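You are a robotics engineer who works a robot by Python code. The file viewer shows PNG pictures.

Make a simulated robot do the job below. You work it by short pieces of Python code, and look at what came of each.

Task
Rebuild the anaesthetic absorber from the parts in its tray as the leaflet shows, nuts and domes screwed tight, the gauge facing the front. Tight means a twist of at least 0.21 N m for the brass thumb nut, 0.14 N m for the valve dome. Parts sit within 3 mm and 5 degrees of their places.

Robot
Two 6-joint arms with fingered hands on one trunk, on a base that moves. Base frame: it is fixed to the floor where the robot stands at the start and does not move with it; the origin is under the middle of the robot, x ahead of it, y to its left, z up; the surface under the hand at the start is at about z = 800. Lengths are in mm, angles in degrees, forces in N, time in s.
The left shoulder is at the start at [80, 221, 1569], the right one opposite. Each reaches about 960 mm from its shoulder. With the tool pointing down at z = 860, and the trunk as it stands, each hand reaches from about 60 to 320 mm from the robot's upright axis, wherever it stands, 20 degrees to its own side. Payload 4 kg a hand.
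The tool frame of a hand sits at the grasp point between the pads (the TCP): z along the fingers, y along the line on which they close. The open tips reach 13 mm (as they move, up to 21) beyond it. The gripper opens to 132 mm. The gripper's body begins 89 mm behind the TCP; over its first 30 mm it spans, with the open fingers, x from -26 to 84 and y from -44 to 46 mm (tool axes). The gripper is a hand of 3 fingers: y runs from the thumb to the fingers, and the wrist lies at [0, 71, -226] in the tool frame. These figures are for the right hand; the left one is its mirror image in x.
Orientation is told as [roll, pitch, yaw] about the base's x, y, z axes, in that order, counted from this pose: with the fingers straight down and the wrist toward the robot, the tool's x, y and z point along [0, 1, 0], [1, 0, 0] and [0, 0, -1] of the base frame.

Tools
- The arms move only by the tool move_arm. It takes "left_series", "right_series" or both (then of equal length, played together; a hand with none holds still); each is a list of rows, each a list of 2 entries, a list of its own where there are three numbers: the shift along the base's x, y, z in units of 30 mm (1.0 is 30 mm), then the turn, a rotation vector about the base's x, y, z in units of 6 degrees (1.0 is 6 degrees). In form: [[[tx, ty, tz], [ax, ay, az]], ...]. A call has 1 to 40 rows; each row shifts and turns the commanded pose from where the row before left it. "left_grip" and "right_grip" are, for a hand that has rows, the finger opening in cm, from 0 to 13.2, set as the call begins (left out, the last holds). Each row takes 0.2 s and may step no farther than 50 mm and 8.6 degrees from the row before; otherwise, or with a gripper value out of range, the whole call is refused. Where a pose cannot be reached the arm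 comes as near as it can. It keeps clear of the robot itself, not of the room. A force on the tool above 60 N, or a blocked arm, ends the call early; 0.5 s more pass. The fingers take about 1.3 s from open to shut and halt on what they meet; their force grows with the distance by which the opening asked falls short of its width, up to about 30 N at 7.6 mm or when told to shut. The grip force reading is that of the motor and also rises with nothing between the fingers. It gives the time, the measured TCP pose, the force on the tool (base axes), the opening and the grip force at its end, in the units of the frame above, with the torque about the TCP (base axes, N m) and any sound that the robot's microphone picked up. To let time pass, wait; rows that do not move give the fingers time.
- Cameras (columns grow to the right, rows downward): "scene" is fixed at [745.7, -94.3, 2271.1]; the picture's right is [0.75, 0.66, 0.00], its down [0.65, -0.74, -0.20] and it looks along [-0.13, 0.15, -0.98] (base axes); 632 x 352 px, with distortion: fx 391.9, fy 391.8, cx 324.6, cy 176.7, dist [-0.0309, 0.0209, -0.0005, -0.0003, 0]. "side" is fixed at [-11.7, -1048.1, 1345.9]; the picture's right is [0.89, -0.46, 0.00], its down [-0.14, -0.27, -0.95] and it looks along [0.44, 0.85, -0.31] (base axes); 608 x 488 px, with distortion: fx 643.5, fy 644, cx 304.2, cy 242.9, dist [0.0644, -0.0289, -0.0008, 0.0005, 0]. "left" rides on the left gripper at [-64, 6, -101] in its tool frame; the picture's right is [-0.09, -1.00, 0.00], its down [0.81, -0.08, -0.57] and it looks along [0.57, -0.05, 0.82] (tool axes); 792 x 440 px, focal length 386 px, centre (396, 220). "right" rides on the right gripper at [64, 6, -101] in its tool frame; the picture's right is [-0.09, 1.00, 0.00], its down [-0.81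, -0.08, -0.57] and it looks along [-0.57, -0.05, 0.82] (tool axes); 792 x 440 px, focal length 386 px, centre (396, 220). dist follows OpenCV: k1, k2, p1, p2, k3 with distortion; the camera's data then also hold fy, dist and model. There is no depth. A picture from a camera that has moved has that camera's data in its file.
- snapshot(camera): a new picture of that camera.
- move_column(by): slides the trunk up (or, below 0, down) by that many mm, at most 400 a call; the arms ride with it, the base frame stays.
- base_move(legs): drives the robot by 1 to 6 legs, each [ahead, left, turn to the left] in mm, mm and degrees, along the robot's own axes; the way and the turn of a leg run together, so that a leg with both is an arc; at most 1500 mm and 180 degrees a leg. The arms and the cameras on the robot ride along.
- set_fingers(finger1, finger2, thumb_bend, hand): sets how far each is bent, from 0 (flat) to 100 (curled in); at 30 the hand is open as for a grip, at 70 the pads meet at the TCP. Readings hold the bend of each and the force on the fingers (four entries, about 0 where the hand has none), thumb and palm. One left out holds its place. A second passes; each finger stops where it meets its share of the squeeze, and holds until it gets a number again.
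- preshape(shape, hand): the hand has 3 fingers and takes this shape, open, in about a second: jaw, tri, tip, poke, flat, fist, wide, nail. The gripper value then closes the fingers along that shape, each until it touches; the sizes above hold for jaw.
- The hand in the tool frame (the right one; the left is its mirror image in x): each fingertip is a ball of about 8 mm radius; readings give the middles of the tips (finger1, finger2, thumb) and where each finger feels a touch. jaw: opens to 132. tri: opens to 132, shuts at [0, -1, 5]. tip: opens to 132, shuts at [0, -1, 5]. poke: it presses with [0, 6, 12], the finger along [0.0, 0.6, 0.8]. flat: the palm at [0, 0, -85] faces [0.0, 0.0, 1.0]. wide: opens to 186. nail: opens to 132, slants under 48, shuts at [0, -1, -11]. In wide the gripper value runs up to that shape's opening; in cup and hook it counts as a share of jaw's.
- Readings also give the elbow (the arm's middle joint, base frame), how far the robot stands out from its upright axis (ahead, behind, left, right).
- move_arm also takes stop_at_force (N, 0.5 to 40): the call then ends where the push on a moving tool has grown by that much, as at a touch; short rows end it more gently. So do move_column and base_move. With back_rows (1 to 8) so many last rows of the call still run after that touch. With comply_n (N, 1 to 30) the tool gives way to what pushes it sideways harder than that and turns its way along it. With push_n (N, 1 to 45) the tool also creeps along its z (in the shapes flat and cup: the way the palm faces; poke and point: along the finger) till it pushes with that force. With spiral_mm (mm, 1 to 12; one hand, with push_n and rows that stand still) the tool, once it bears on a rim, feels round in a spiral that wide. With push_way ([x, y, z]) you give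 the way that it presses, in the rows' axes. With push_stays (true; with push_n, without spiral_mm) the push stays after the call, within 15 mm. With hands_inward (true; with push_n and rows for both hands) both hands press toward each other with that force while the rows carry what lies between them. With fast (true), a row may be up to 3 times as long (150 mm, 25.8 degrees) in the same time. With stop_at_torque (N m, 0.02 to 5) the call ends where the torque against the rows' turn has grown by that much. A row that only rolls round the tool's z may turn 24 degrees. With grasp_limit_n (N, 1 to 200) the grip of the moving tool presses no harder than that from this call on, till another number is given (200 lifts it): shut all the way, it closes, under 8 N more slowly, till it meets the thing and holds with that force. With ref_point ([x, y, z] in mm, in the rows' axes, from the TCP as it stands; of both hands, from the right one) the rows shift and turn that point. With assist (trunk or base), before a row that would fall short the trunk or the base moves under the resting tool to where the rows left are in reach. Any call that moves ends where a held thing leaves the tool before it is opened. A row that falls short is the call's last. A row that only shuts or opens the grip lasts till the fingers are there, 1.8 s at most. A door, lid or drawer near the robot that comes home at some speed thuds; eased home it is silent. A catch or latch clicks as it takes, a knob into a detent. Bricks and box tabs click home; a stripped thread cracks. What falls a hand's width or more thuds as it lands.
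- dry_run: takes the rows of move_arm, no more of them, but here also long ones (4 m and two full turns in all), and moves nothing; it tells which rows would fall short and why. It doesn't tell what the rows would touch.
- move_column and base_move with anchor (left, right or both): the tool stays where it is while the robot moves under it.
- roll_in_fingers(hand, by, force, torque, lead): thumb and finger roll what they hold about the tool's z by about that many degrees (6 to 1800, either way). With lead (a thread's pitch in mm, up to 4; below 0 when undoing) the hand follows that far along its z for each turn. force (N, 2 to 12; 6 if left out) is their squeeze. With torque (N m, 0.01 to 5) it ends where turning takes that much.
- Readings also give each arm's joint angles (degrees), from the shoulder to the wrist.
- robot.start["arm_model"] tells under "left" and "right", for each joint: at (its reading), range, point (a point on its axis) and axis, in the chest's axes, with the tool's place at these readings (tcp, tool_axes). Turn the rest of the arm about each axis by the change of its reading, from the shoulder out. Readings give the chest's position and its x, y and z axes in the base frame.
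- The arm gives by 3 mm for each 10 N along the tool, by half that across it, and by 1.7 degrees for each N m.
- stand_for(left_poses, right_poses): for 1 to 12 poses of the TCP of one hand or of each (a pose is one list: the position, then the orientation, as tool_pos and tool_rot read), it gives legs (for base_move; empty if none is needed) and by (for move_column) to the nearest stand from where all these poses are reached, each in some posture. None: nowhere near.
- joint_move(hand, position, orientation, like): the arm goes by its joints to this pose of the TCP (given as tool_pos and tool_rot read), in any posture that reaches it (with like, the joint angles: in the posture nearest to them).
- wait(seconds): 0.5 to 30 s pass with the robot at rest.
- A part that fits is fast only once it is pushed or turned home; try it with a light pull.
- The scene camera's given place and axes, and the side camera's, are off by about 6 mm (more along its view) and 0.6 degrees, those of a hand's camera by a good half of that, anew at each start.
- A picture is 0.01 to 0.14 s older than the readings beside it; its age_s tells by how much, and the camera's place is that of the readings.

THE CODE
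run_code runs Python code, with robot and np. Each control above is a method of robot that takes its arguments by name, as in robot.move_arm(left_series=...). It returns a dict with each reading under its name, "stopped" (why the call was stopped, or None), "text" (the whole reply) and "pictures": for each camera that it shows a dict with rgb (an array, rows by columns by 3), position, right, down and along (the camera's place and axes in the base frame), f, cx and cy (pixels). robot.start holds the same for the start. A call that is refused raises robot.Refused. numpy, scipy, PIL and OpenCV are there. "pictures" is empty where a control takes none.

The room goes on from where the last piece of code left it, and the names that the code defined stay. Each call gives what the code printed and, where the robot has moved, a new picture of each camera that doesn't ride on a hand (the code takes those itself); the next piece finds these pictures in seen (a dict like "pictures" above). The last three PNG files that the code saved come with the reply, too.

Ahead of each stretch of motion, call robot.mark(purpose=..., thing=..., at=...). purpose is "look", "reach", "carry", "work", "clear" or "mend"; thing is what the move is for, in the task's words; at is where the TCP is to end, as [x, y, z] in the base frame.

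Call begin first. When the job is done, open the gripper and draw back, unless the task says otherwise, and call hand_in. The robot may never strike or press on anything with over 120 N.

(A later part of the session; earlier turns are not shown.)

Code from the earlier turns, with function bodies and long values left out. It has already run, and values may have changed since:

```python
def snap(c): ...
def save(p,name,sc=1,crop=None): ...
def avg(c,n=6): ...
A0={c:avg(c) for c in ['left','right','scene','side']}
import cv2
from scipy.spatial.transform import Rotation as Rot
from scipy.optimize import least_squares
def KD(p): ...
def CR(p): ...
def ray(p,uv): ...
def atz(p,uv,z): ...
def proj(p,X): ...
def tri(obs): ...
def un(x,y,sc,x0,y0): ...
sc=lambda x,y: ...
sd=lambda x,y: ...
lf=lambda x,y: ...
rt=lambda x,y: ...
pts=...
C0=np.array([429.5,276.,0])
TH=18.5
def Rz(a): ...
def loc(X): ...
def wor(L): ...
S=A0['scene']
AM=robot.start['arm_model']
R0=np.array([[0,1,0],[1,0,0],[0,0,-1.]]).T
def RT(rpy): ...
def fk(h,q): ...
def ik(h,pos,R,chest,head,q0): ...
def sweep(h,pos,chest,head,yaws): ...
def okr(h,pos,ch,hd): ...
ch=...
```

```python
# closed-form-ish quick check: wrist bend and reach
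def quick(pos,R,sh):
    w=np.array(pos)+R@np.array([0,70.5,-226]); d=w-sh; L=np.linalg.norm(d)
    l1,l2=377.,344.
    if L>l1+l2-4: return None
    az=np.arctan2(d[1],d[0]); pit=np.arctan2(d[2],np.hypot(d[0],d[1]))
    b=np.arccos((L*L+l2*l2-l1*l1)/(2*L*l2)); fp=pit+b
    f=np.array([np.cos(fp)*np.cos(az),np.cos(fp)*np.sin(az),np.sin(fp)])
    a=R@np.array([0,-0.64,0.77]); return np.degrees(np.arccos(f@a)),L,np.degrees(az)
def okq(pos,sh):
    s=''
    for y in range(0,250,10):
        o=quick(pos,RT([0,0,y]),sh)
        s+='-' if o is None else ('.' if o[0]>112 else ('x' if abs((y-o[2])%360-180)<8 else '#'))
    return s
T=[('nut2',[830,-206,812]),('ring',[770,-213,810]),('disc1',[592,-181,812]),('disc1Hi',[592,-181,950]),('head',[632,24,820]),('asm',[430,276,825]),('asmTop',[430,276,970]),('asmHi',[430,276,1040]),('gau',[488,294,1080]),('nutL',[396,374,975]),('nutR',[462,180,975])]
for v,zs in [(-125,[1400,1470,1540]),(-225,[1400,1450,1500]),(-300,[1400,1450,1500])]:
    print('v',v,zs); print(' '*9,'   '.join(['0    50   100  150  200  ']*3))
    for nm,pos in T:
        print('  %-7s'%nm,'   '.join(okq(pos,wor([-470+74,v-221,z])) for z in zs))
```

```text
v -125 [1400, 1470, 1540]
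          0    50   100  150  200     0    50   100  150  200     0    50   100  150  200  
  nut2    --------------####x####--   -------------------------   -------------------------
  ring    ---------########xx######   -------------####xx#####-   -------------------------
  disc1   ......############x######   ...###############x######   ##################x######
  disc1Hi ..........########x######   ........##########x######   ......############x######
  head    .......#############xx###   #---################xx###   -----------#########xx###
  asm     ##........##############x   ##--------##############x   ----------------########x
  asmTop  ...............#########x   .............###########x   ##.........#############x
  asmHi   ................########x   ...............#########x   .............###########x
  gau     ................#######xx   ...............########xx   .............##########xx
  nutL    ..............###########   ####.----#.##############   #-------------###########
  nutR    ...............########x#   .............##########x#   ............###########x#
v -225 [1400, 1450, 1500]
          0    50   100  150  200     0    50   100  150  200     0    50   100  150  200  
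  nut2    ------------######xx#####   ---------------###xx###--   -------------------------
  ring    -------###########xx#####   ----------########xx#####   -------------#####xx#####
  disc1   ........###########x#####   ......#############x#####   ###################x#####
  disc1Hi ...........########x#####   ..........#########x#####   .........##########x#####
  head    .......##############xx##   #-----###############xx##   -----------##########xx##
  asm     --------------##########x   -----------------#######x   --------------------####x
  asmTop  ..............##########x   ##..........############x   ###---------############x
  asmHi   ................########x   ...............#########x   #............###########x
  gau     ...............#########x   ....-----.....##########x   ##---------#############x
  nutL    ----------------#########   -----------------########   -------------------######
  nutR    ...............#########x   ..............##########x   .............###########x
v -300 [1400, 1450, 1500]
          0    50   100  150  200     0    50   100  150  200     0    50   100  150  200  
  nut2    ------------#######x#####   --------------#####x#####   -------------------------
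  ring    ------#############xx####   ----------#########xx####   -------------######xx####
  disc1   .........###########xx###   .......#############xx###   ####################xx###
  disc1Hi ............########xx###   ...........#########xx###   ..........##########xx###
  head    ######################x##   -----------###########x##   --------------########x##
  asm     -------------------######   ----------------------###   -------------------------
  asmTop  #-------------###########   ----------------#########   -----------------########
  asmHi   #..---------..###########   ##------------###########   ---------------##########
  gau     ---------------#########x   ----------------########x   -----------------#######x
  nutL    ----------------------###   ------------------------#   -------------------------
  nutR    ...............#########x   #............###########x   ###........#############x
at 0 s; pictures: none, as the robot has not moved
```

```python
STAND=wor([-470,-160,1420]); print(STAND)
CAMN={'left':(np.array([-64,6,-101.]),np.array([[-0.09,-1,0],[0.81,-0.08,-0.57],[0.57,-0.05,0.82]])),
      'right':(np.array([64,6,-101.]),np.array([[-0.09,1,0],[-0.81,-0.08,-0.57],[-0.57,-0.05,0.82]]))}
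def orth(R): u,s,vt=np.linalg.svd(R); return u@vt
def campose(h,cpos,tgt,roll):
    a=np.array(tgt,float)-cpos;a/=np.linalg.norm(a)
    r=np.cross(a,[0,0,1]);r/=np.linalg.norm(r);d=np.cross(a,r)
    Rc=Rot.from_rotvec(a*np.radians(roll)).apply(np.array([r,d,a]))
    R=Rc.T@orth(CAMN[h][1]); return cpos-R@CAMN[h][0],R
for cl in [(-60,380,1060),(-150,360,1080),(-230,300,1080),(0,400,1100)]:
    print(cl)
    for roll in range(0,360,45):
        p,R=campose('left',wor(cl),wor([0,0,950]),roll)
        best=None
        for q0 in ([20,20,0,80,-60,-70,-90],[20,20,0,80,60,-70,90],[20,20,0,80,-90,-70,60],[20,20,0,80,-90,-70,0]):
            q,e=ik('left',p,R,STAND,18.5,q0)
            if best is None or e<best[1]-.1: best=(q,e)
        q,e=best
        if e<1:
            _,_,pts=fk('left',q); print('  ',roll,q.round(0),'tcp',loc(p).round(0),'wrist',loc(STAND+Rz(18.5)@pts[5]).round(0),'elbow',loc(STAND+Rz(18.5)@pts[3]).round(0))
```

```text
[  34.56  -24.86 1420.  ]
(-60, 380, 1060)
   180 [  53.   11.    0.  107.   57. -101.  167.] tcp [ -42.  268. 1022.] wrist [-135.  402. 1193.] elbow [-327.  149. 1061.]
   225 [ 61.   4.   0. 102. -89.  96. -54.] tcp [ -38.  268. 1024.] wrist [-201.  415. 1112.] elbow [-363.  118. 1049.]
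   270 [ 62.   9.   0.  80. -62. 115. -94.] tcp [ -37.  267. 1027.] wrist [-191.  446. 1011.] elbow [-350.  144. 1056.]
(-150, 360, 1080)
   180 [  60.    1.    0.  125. -127.  100.   -7.] tcp [-107.  257. 1037.] wrist [-226.  358. 1214.] elbow [-374.   97. 1046.]
   225 [ 71.  -8.   0. 120. -92.  93. -51.] tcp [-103.  258. 1039.] wrist [-294.  359. 1134.] elbow [-400.   44. 1044.]
   270 [ 73.  -5.   0. 100. -63. 111. -92.] tcp [-102.  257. 1042.] wrist [-293.  395. 1035.] elbow [-393.   66. 1044.]
(-230, 300, 1080)
   180 [  67.  -16.    0.  141. -132.   94.   -3.] tcp [-162.  212. 1036.] wrist [-302.  278. 1215.] elbow [-420.    0. 1049.]
   225 [ 83. -27.   0. 134.  87. -89. 125.] tcp [-159.  213. 1038.] wrist [-369.  262. 1134.] elbow [-412.  -73. 1069.]
   270 [ 86. -22.   0. 115. -64. 110. -95.] tcp [-157.  213. 1041.] wrist [-378.  298. 1036.] elbow [-402.  -45. 1059.]
(0, 400, 1100)
   180 [  48.   22.    0.  100.   56. -105.  163.] tcp [   0.  290. 1053.] wrist [ -71.  423. 1235.] elbow [-278.  191. 1087.]
   225 [ 56.  16.   0.  95. -90. 100. -53.] tcp [   4.  289. 1055.] wrist [-134.  453. 1156.] elbow [-318.  175. 1070.]
at 0 s; pictures: none, as the robot has not moved
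```

```python
from scipy.optimize import minimize
def fkw(h,q,chest,head):
    p,R,pts=fk(h,q);Rc=Rz(head);return chest+Rc@p,Rc@R,[chest+Rc@x for x in pts]
qL0=np.array(AM['left']['at'])
idx=[0,1,3,4,5,6]
def info(x):
    q=np.zeros(7);q[idx]=x
    p,R,pts=fkw('left',q,STAND,18.5)
    c=p+R@CAMN['left'][0];Rc=orth(CAMN['left'][1])@R.T
    T=np.array([wor(t) for t in [(0,0,820),(60,0,1060),(0,100,980),(0,-100,980),(0,120,815)]])
    cc=(T-c)@Rc.T;uv=cc[:,:2]/np.maximum(cc[:,2:],1)*386+[396,220]
    return q,p,R,pts,c,uv
def cost(x):
    q,p,R,pts,c,uv=info(x)
    rl=lambda a:np.maximum(a,0)
    k=(rl(uv[:,1]-330)**2+rl(15-uv[:,1])**2+rl(200-uv[:,0])**2+rl(uv[:,0]-570)**2).sum()*.02
    L=loc(p);k+=rl(300-L[1])**2*.1+rl(L[0]-20)**2*.1+rl(980-L[2])**2*.1+rl(q[3]-95)**2+rl(abs(q[5])-108)**2+rl(abs(q[6])-160)**2
    k+=np.linalg.norm(c-wor([0,0,950]))*.5+np.abs(q-qL0).sum()*.15
    return k
rng=np.random.default_rng(0);res=[]
for i in range(10):
    x0=np.array([40,25,70,rng.uniform(-90,90),-90,rng.uniform(-160,160)])
    s=minimize(cost,x0,method='Powell',options={'maxfev':1200});res.append((s.fun,s.x))
for f,x in sorted(res,key=lambda a:a[0])[:6]:
    q,p,R,pts,c,uv=info(x);print(round(f),q.round(0),'tcp',loc(p).round(0),'cam',loc(c).round(0),'wr',loc(pts[5]).round(0),'el',loc(pts[3]).round(0),uv.round(0).tolist())
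```

```text
240 [  35.   56.    0.   20.    3. -108. -156.] tcp [ 19. 297. 991.] cam [  22.  406. 1040.] wr [ 141.  443. 1132.] el [-124.  254. 1246.] [[424.0, 196.0], [197.0, 250.0], [305.0, 184.0], [274.0, 194.0], [491.0, 191.0]]
245 [  46.   37.    0.   54.   30. -109. -144.] tcp [ 21. 298. 978.] cam [-35. 402. 998.] wr [  16.  493. 1111.] el [-220.  245. 1143.] [[457.0, 15.0], [239.0, 137.0], [310.0, 64.0], [294.0, 46.0], [530.0, 13.0]]
245 [  42.   51.    0.   26.   47. -109.  147.] tcp [ 20. 298. 979.] cam [ 68. 408. 973.] wr [  83.  488. 1104.] el [-159.  272. 1217.] [[557.0, 88.0], [510.0, 330.0], [469.0, 226.0], [502.0, 237.0], [560.0, 15.0]]
249 [  56.   62.    0.  -17.   25. -103. -130.] tcp [-60. 298. 978.] cam [-137.  387.  999.] wr [ -82.  531. 1012.] el [-202.  352. 1280.] [[560.0, 137.0], [339.0, 52.0], [415.0, 90.0], [448.0, 19.0], [576.0, 213.0]]
250 [  45.   26.    0.   85.   25. -107. -149.] tcp [  10.  297. 1000.] cam [ -47.  394. 1041.] wr [ -23.  437. 1187.] el [-257.  201. 1099.] [[359.0, 39.0], [199.0, 221.0], [260.0, 123.0], [212.0, 118.0], [434.0, 14.0]]
251 [  52.   19.    0.   88.   30. -108. -140.] tcp [-33. 296. 980.] cam [-109.  384. 1010.] wr [ -91.  454. 1146.] el [-297.  187. 1079.] [[384.0, 11.0], [198.0, 178.0], [270.0, 115.0], [219.0, 62.0], [463.0, 23.0]]
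at 0 s; pictures: none, as the robot has not moved
```

```python
ST=dict(robot.start)
def upd(r):
    global ST
    ST.update({k:v for k,v in r.items() if k not in('pictures',)}); return r
def pose(h): return np.array(ST[h+'_tool_pos'],float),RT(ST[h+'_tool_rot'])
def show(h='right',more=False):
    p,R=pose(h)
    print('t',ST['t'],h,'pos',p,'loc',loc(p),'rot',ST[h+'_tool_rot'],'F',ST[h+'_wrist_force'],'T',ST[h+'_wrist_torque'],'w',ST[h+'_grip_width'],'gf',ST[h+'_grasp_force'],'stop',ST.get('stopped'))
    print('   q',ST[h+'_joint angles'],'chest',ST['chest position'],'tips',ST[h+'_fingertips'],'ff',ST[h+'_finger forces'],'bend',ST[h+'_bend'])
    for l in ST['text'].split('\n'):
        if more or not l.startswith(('left_','right_','t:','trunk','robot x','stands','chest')): print('   |',l)
def torows(ps):
    rows=[]
    for (p0,Ra),(p1,Rb) in zip(ps[:-1],ps[1:]):
        rows.append([((p1-p0)/30).tolist(),(np.degrees(Rot.from_matrix(Rb@Ra.T).as_rotvec())/6).tolist()])
    return rows
def resample(ps,vmax=40,wmax=7.5,nmin=2):
    # dense poses -> eased rows
    P=np.array([p for p,R in ps]);Rs=Rot.from_matrix(np.array([R for p,R in ps]))
    d=np.maximum(np.linalg.norm(np.diff(P,axis=0),axis=1)/vmax,np.degrees((Rs[1:]*Rs[:-1].inv()).magnitude())/wmax)+1e-9
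    s=np.r_[0,np.cumsum(d)];L=s[-1]
    n=nmin
    while True:
        w=np.minimum(1,np.minimum(np.arange(n)+1,(n-np.arange(n))*0.8)/2.5)
        if w.sum()>=L: break
        n+=1
    t=np.minimum(np.r_[0,np.cumsum(w)]/w.sum()*L,L)
    from scipy.spatial.transform import Slerp
    sl=Slerp(s,Rs)
    return [(np.array([np.interp(x,s,P[:,k]) for k in range(3)]),sl(x).as_matrix()) for x in t]
def chest(): return np.array(ST['chest position'],float),np.degrees(np.arctan2(ST['chest axes'][0][1],ST['chest axes'][0][0]))
qa=np.array(ST['left_joint angles']);qb=np.array([45,26,0,85,25,-107,-149.])
ch,hd=chest()
dense=[]
for s in np.linspace(0,1,60):
    q=qa+(qb-qa)*s; q[1]+=6*np.sin(np.pi*s)*0+0
    p,R,pts=fkw('left',q,ch,hd);dense.append((p,R))
for p,R in dense[::6]+dense[-1:]:
    print(loc(p).round(0),[loc(p+R@np.array(t)).round(0) for t in ([0,80,10],[0,-80,10])])
pl=resample(dense);rowsL=torows(pl);print(len(rowsL))
print(robot.dry_run(left_series=rowsL)['text'])
p,R=dense[-1]
for s in np.linspace(0,1,4):
    f=lambda X:loc(Rz(18.5*s)@X+np.r_[STAND[:2]*s,0]).round(0)
    print('ride',f(p),f(p+R@[0,80,10]),f(p+R@[0,-80,10]))
```

```text
[ 207.  -69. 1020.] [array([ 283.,  -95., 1010.]), array([ 131.,  -44., 1010.])]
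[ 220.  -66. 1024.] [array([ 292., -101., 1023.]), array([ 148.,  -34., 1006.])]
[ 228.  -58. 1036.] [array([ 295., -102., 1046.]), array([ 162.,  -22., 1007.])]
[ 232.  -44. 1052.] [array([ 290.,  -95., 1077.]), array([ 174.,   -5., 1012.])]
[ 230.  -26. 1072.] [array([ 276.,  -80., 1110.]), array([ 183.,   14., 1020.])]
[ 221.   -3. 1092.] [array([ 253.,  -58., 1142.]), array([ 188.,   37., 1030.])]
[ 206.   25. 1111.] [array([ 221.,  -29., 1169.]), array([ 190.,   62., 1041.])]
[ 186.   55. 1126.] [array([ 182.,    5., 1189.]), array([ 187.,   89., 1053.])]
[ 162.   88. 1138.] [array([ 139.,   42., 1200.]), array([ 182.,  118., 1065.])]
[ 137.  123. 1145.] [array([  95.,   83., 1201.]), array([ 173.,  148., 1078.])]
[ 115.  153. 1148.] [array([  60.,  118., 1197.]), array([ 165.,  172., 1088.])]
21
every row is in reach
left fingertips at the last pose, as now bent (base frame): [[440.0, 418.0, 1188.0], [461.0, 410.0, 1198.0], [526.0, 494.0, 1093.0]]
ride [ 115.  153. 1148.] [  60.  118. 1197.] [ 165.  172. 1088.]
ride [  90.  205. 1148.] [  39.  165. 1197.] [ 137.  230. 1088.]
ride [  58.  253. 1148.] [  12.  208. 1197.] [ 102.  283. 1088.]
ride [  20.  297. 1148.] [ -21.  247. 1197.] [  61.  332. 1088.]
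at 0 s; pictures: scene, side
```

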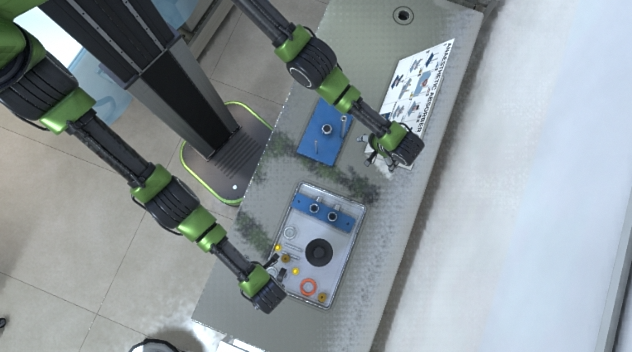

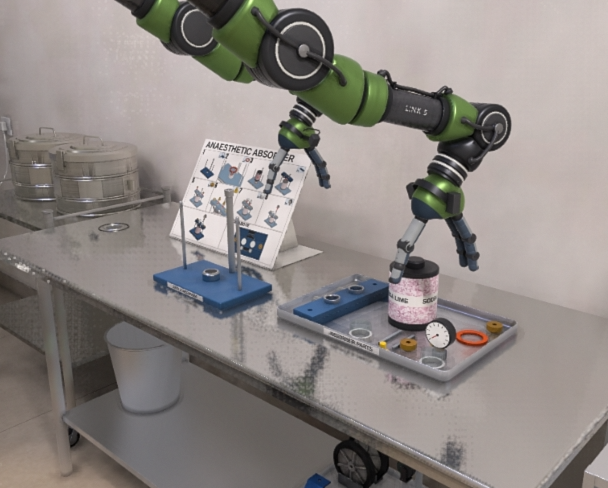

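```python
LOG=[]
def look(cams=('right',),n=4,tag=''):
    out={}
    for c in cams:
        ps=[snap(c) for i in range(n)]
        p=dict(ps[-1]); p['rgb']=np.mean([q['rgb'].astype(float) for q in ps],0).round().astype(np.uint8)
        p['cam']=c
        if c in('left','right'): p['tool']=pose(c); p['tips']=np.array(ST[c+'_fingertips'])
        p['st']={k:v for k,v in ST.items() if k not in('text','arm_model')}
        out[c]=p
    out['tag']=tag;LOG.append(out);return out
for c in('left','right'): A0[c]['tool']=pose(c);A0[c]['cam']=c;A0[c]['tips']=np.array(ST[c+'_fingertips'])
robot.mark(purpose='clear',thing='left hand away from the leaflet and the absorber',at=pl[-1][0].round().tolist())
upd(robot.move_arm(left_series=rowsL));show('left')
V1=look(('left',),tag='leftpark0')
save(V1['left'],'l.png',2)
```

```text
t 5.4 left pos [ 487.4  455.8 1145.2] loc [ 111.96  152.14 1145.2 ] rot [32.1, -42.5, -133.6] F [0.0, 0.6, -0.2] T [0.0, -0.03, 0.0] w 131.8 gf 0.0 stop None
   q [45.2, 25.1, 0.0, 86.6, 25.2, -107.1, -148.9] chest [5.2, 1.0, 1568.6] tips [[-11.2, 73.7, 5.3], [11.3, 73.7, 4.8], [0.0, -75.1, 3.5]] ff [0.1, 0.0, 0.0, 0.0, 0.0, 0.1] bend [30.0, 30.0, 30.0]
   | left joints allow a turn about the tool's z of: [30.0, -20.0]
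at 5 s; pictures: scene, side, l.png
```

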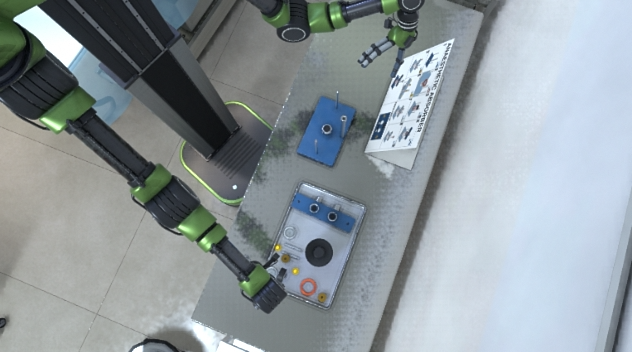

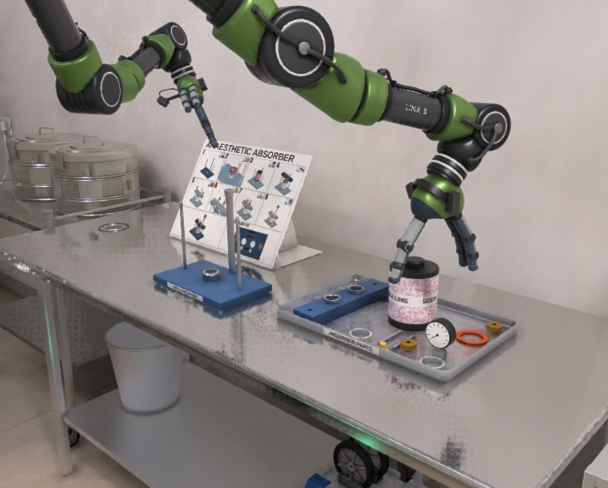

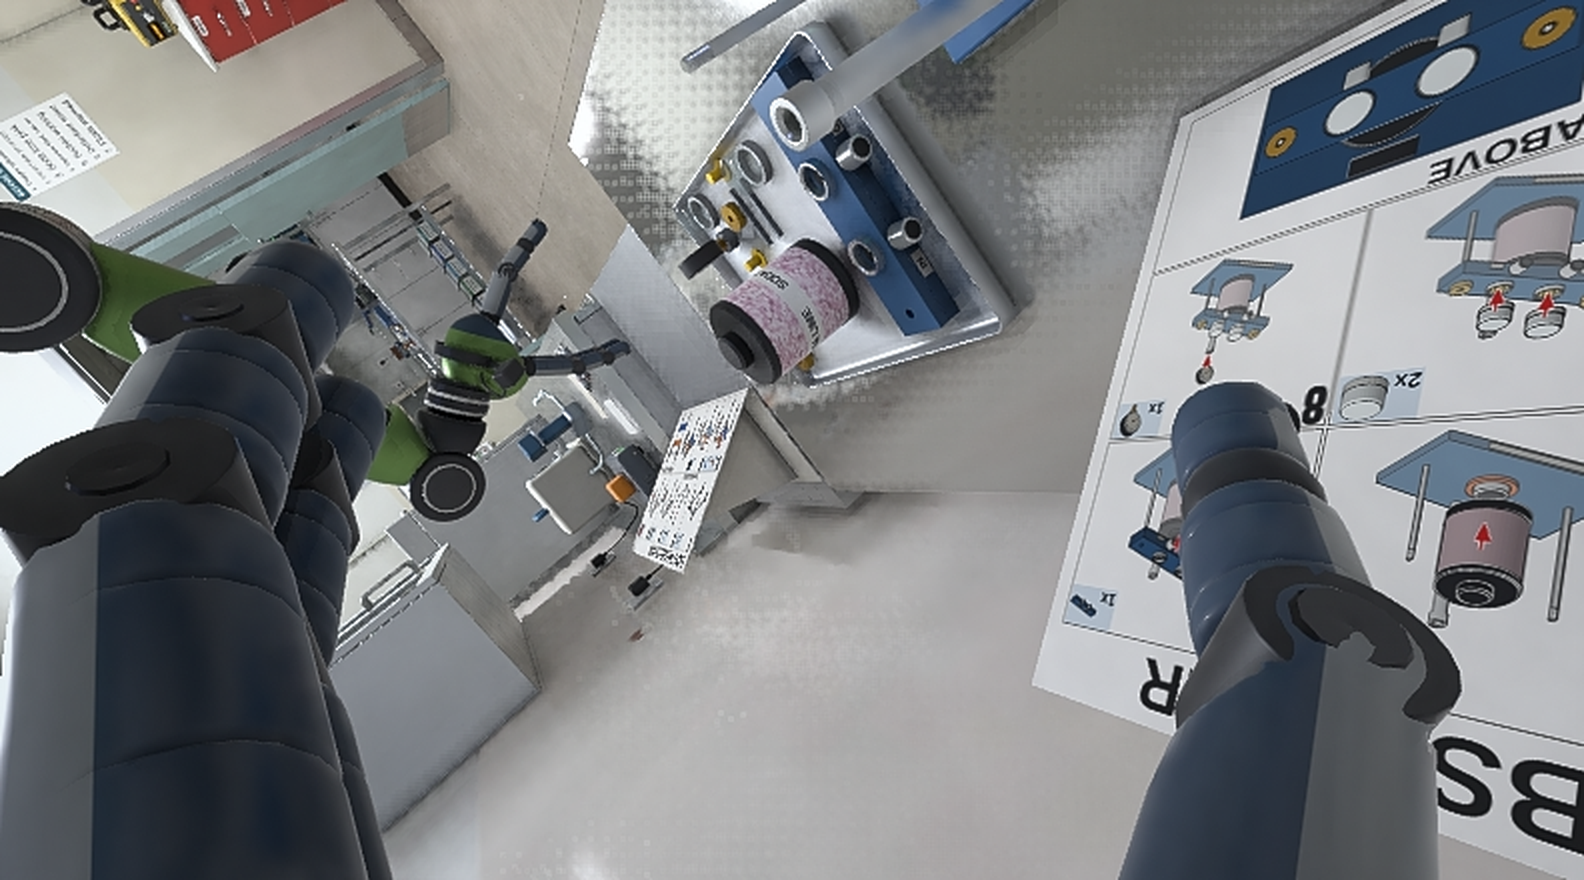

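```python
V1.update(look(('scene','side'),tag='fixed1'))
robot.mark(purpose='reach',thing='stand square to the table, for the seal ring',at=[714,-76,986])
upd(robot.base_move(legs=[[30,-30,18.3]]));show('right',True)
V2=look(('left','right','scene','side'),tag='afterbase')
save(V2['right'],'r.png',2);save(V2['left'],'l.png',2)
```

```text
t 7.0 right pos [710.9 -77.3 986.8] loc [ 154.75 -424.33  986.8 ] rot [-0.2, 0.1, 18.2] F [0.1, -0.1, 0.0] T [0.0, -0.03, 0.01] w 132.1 gf 0.1 stop None
   q [4.0, 45.6, 0.0, 30.2, -2.8, -115.8, -4.3] chest [37.4, -21.3, 1568.3] tips [[12.1, 73.3, 4.9], [-12.5, 74.2, 4.4], [-0.2, -75.4, 3.4]] ff [0.1, 0.0, 0.0, 0.0, 0.1, 0.1] bend [30.0, 30.0, 30.0]
   | t: 7.0
   | left_tool_pos: [352.3, 562.5, 1146.2]
   | left_tool_rot: [32.2, -42.5, -115.5]
   | left_wrist_force: [-0.9, 0.8, -0.3]
   | left_wrist_torque: [-0.02, 0.0, 0.0]
   | left_grip_width: 131.8
   | left_grasp_force: 0.2
   | left_shape: jaw
   | left_bend: [30.0, 30.0, 30.0]
   | left_finger forces: [0.1, 0.1, 0.1, 0.0, 0.1, 0.0]
   | left_fingertips: [[-11.2, 73.7, 5.3], [11.3, 73.7, 4.8], [0.0, -75.1, 3.5]]
   | left_joint angles: [45.3, 25.1, 0.0, 86.6, 25.3, -107.2, -148.9]
   | left_elbow: [126.7, 383.0, 1244.8]
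   | right_tool_pos: [710.9, -77.3, 986.8]
   | right_tool_rot: [-0.2, 0.1, 18.2]
   | right_wrist_force: [0.1, -0.1, 0.0]
   | right_wrist_torque: [0.0, -0.03, 0.01]
   | right_grip_width: 132.1
   | right_grasp_force: 0.1
   | right_shape: jaw
   | right_bend: [30.0, 30.0, 30.0]
   | right_finger forces: [0.1, 0.0, 0.0, 0.0, 0.1, 0.1]
   | right_fingertips: [[12.1, 73.3, 4.9], [-12.5, 74.2, 4.4], [-0.2, -75.4, 3.4]]
   | right_joint angles: [4.0, 45.6, 0.0, 30.2, -2.8, -115.8, -4.3]
   | right_elbow: [463.6, -135.3, 1333.0]
   | trunk travel left (down, up): [-821.0, 19.0]
   | robot x, y, heading: [35.6, -23.1, 18.4]
   | stands out: [755.0, 290.0, 658.0, 304.0]
   | chest position: [37.4, -21.3, 1568.3]
   | chest axes: [[0.9498, 0.3127, -0.0023], [-0.3127, 0.9498, -0.0008], [0.002, 0.0015, 1.0]]
at 7 s; pictures: scene, side, r.png, l.png
```

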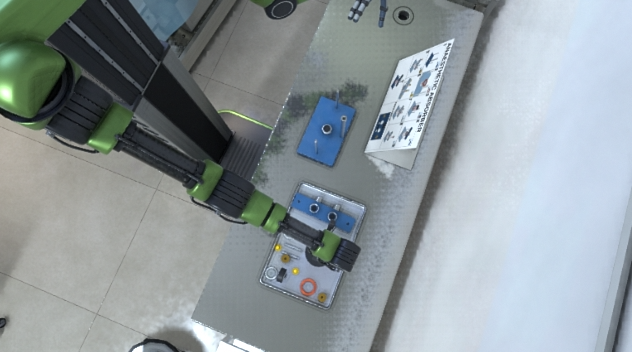

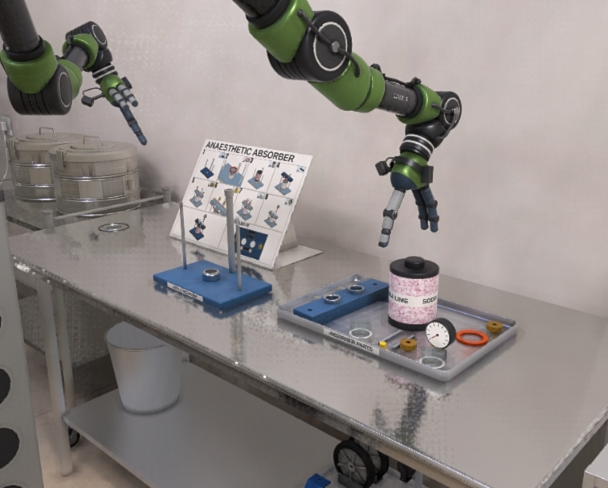

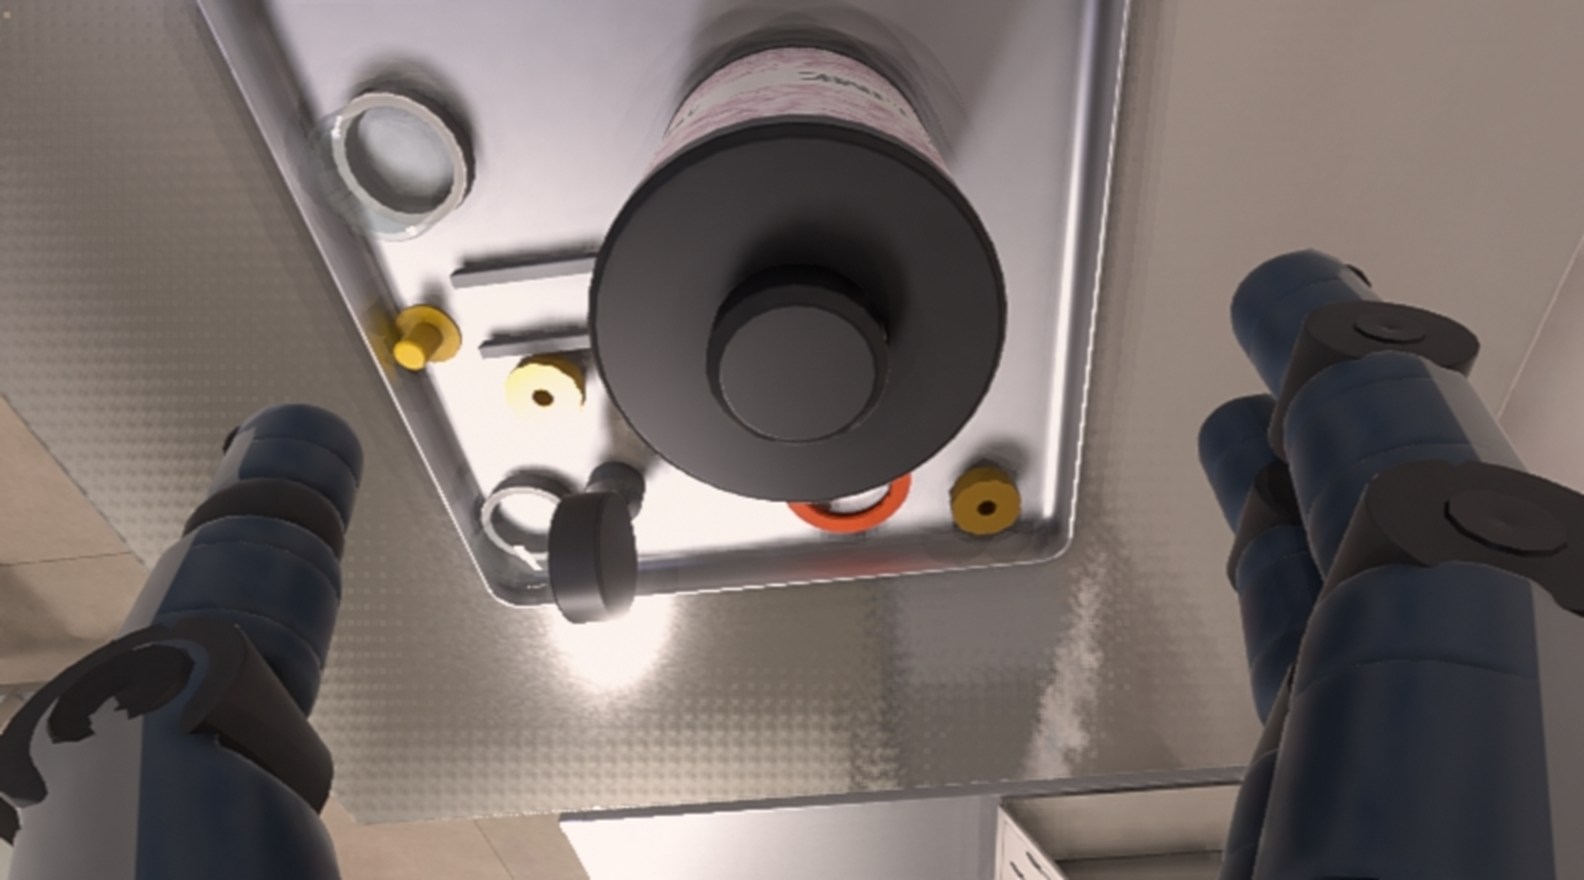

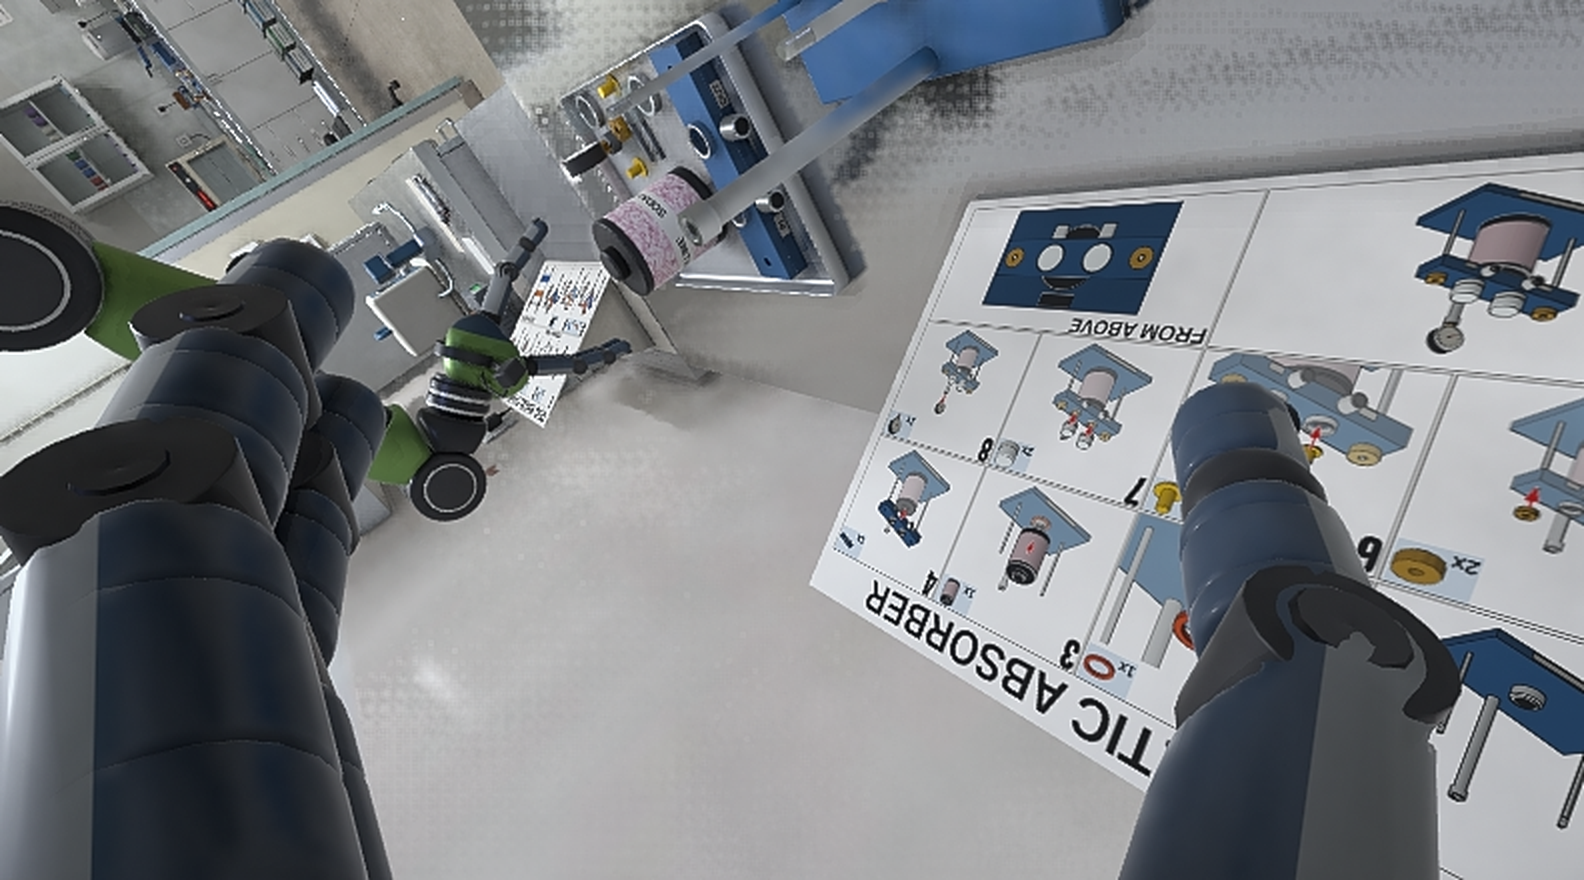

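```python
def jpath(h,p1,R1,n=50,lift=0):
    ch,hd=chest();p0,Ra=pose(h)
    qa,e0=ik(h,p0,Ra,ch,hd,ST[h+'_joint angles'])
    q=qa.copy()
    from scipy.spatial.transform import Slerp
    sl=Slerp([0,1],Rot.from_matrix([Ra,R1]))
    for s in np.linspace(0,1,12)[1:]: q,e=ik(h,p0+(p1-p0)*s,sl(s).as_matrix(),ch,hd,q)
    out=[]
    pa,RA,_=fkw(h,qa,ch,hd)
    for s in np.linspace(0,1,n):
        p,R,_=fkw(h,qa+(q-qa)*s,ch,hd);out.append((p+(p0-pa)*(1-s),R))
    out[0]=(p0,Ra);out[-1]=(np.array(p1,float),R1)
    return out,q,e
from scipy.spatial.transform import Slerp
def line(p0,Ra,p1,Rb,n=30):
    sl=Slerp([0,1],Rot.from_matrix([Ra,Rb]))
    return [(p0+(np.array(p1,float)-p0)*s,sl(s).as_matrix()) for s in np.linspace(0,1,n)]
p0,Ra=pose('right');tgt=np.array([772,-205,1050.])
d=line(p0,Ra,tgt,RT([0,0,155]))
rows=torows(resample(d));print(len(rows))
print(robot.dry_run(right_series=rows)['text'])
dj,q,e=jpath('right',tgt,RT([0,0,155]));print(q,e,[loc(p).round() for p,R in dj[::7]])
```

```text
21
every row is in reach
right fingertips at the last pose, as now bent (base frame): [[699.0, -186.0, 1045.0], [709.0, -164.0, 1045.0], [839.0, -238.0, 1046.0]]
[  14.71   24.23    0.     77.31  -19.58  -66.61 -149.4 ] 3.727102970105816e-11 [array([ 155., -424.,  987.]), array([ 186., -420.,  984.]), array([ 204., -420.,  990.]), array([ 210., -428., 1000.]), array([ 206., -445., 1009.]), array([ 195., -474., 1018.]), array([ 183., -515., 1030.]), array([ 172., -565., 1050.])]
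at 7 s; pictures: scene, side
```

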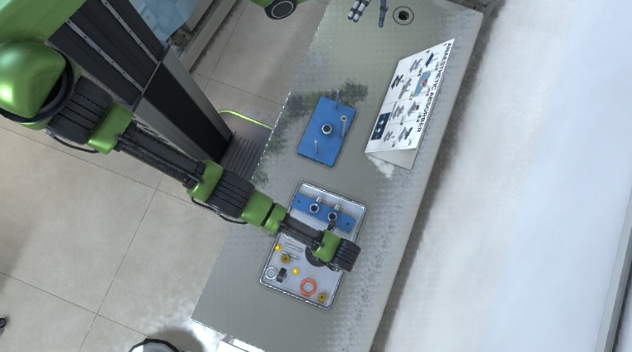

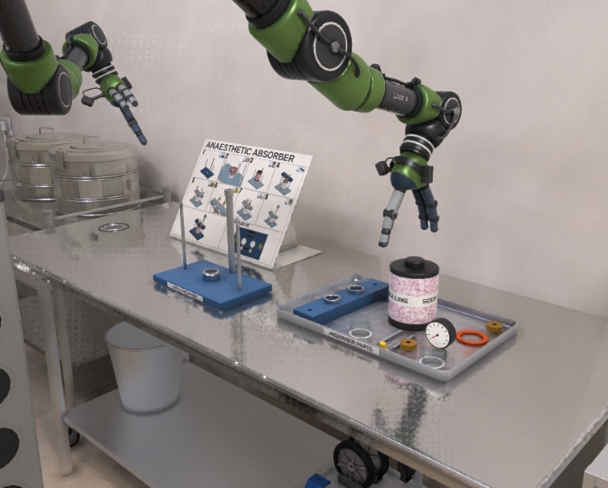

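```python
def go(wps,h='right',grip=None,vmax=40,wmax=7.5,blend=25,dry=False,nmin=2,tail=0,**kw):
    # wps: list of (pos,R); corners rounded
    ps=[pose(h)]+[(np.array(p,float),R) for p,R in wps]
    dense=[ps[0]]
    for a,b in zip(ps[:-1],ps[1:]):
        n=int(max(np.linalg.norm(b[0]-a[0])/2,np.degrees(Rot.from_matrix(b[1]@a[1].T).magnitude())/.6,2))+1
        dense+=line(*a,*b,n=n)[1:]
    if len(ps)>2 and blend:
        P=np.array([p for p,R in dense]);k=int(blend/2);Q=P.copy()
        for i in range(len(P)):
            m=min(k,i,len(P)-1-i);Q[i]=P[i-m:i+m+1].mean(0)
        dense=[(q,R) for q,(p,R) in zip(Q,dense)]
    rows=torows(resample(dense,vmax,wmax,nmin))+[[[0,0,0],[0,0,0]]]*tail
    if dry:
        print(len(rows),robot.dry_run(**{h+'_series':rows})['text']);return
    a={h+'_series':rows}
    if grip is not None: a[h+'_grip']=grip
    r=upd(robot.move_arm(**a,**kw));show(h);return r
robot.mark(purpose='reach',thing='seal ring',at=[770,-213,1040])
go([([770,-213,1040],RT([0,0,155]))],grip=7.6)
V3=look(('right','scene','side'),tag='overring')
save(V3['right'],'r.png',2)
```

```text
t 12.1 right pos [ 771.  -214.5 1040.6] loc [ 168.21 -573.51 1040.6 ] rot [0.3, 0.1, 154.8] F [0.0, -0.2, 0.2] T [-0.01, 0.01, -0.02] w 76.4 gf 0.2 stop None
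   q [15.6, 23.3, 0.0, 77.5, -19.4, -65.6, -149.7] chest [37.0, -22.0, 1569.0] tips [[11.7, 46.0, 5.5], [-11.9, 45.1, 4.5], [-0.7, -47.0, 3.5]] ff [0.0, 0.0, 0.1, 0.0, 0.0, 0.0] bend [47.0, 47.0, 47.0]
   | right joints allow a turn about the tool's z of: [130.0, -10.0]
at 12 s; pictures: scene, side, r.png
```

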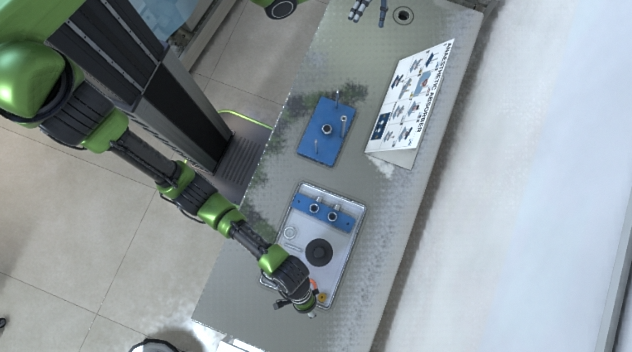

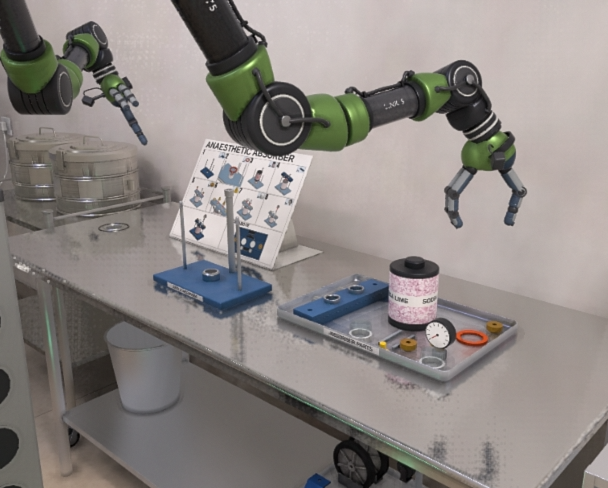

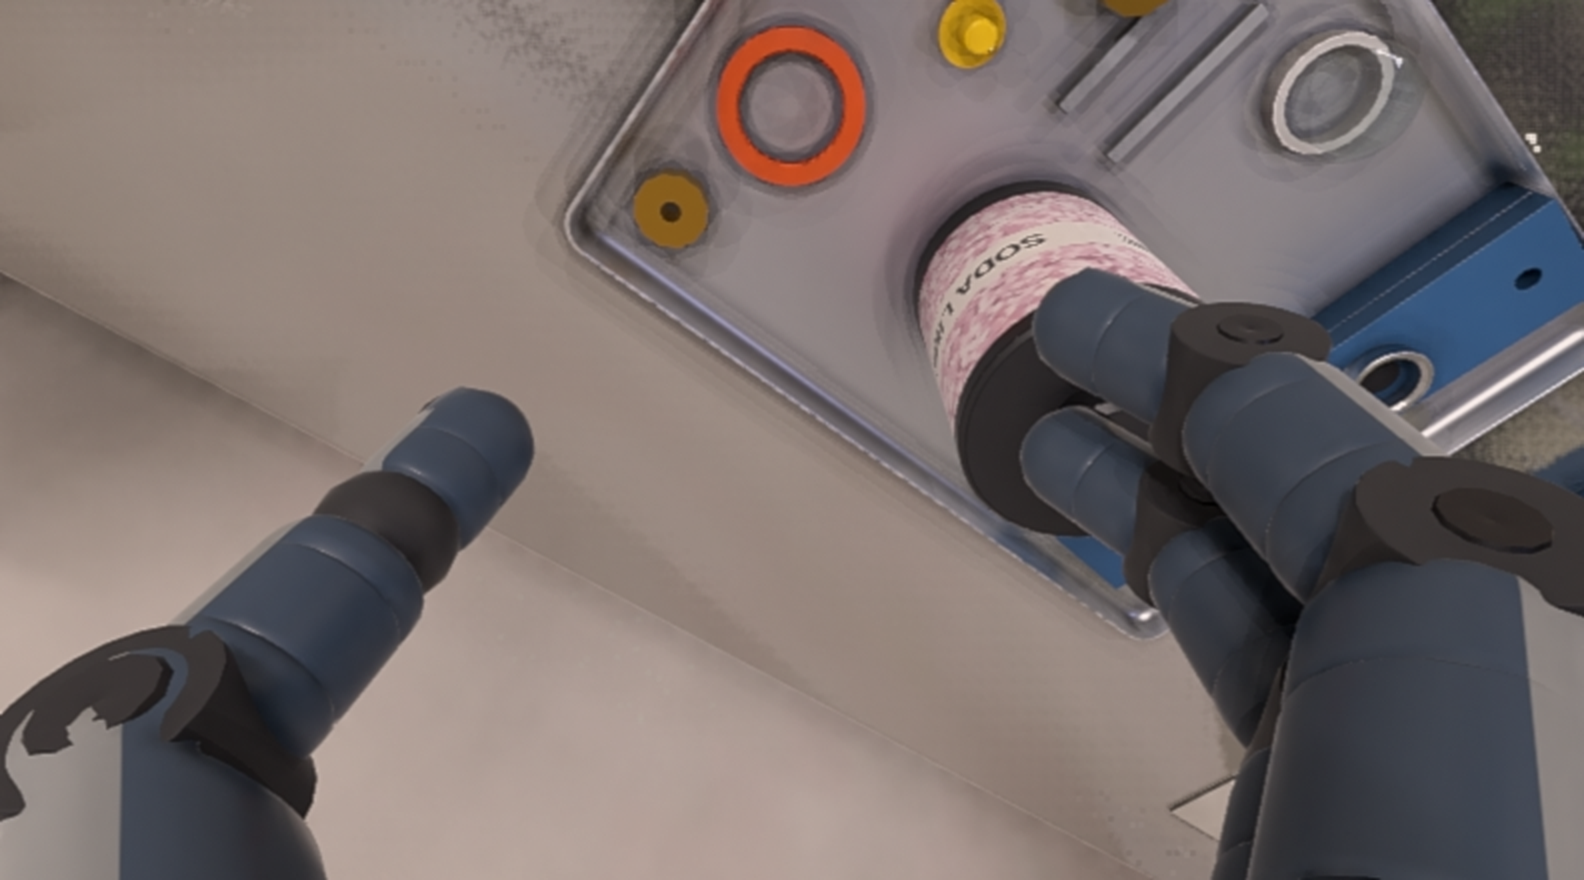

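```python
robot.mark(purpose='reach',thing='seal ring',at=[771,-214,893])
upd(robot.move_column(by=-148));show();show('left')
V4=look(('right','left','scene','side'),tag='overring2')
save(V4['right'],'r.png',2);save(V4['left'],'l.png',2);save(V4['side'],'s.png',6,(400,150,560,370))
```

```text
t 14.3 right pos [ 771.3 -214.   892.2] loc [ 168.66 -573.13  892.2 ] rot [0.3, 0.1, 154.8] F [0.5, 0.1, 0.7] T [-0.01, -0.01, 0.02] w 76.4 gf 0.1 stop None
   q [15.6, 23.3, 0.0, 77.7, -19.4, -65.7, -149.8] chest [38.2, -21.0, 1420.4] tips [[11.7, 46.0, 5.5], [-11.9, 45.1, 4.5], [-0.7, -47.0, 3.5]] ff [0.0, 0.0, 0.0, 0.0, 0.1, 0.1] bend [47.0, 47.0, 47.0]
t 14.3 left pos [354.4 562.3 998.8] loc [ 19.63 295.33 998.8 ] rot [32.1, -42.6, -115.5] F [-0.4, -0.2, -0.7] T [-0.01, 0.03, 0.02] w 131.8 gf 0.0 stop None
   q [45.2, 25.2, 0.0, 86.6, 25.2, -107.2, -148.8] chest [38.2, -21.0, 1420.4] tips [[-11.2, 73.7, 5.3], [11.3, 73.7, 4.8], [0.0, -75.1, 3.5]] ff [0.0, 0.0, 0.0, 0.0, 0.1, 0.0] bend [30.0, 30.0, 30.0]
at 14 s; pictures: scene, side, r.png, l.png, s.png
```

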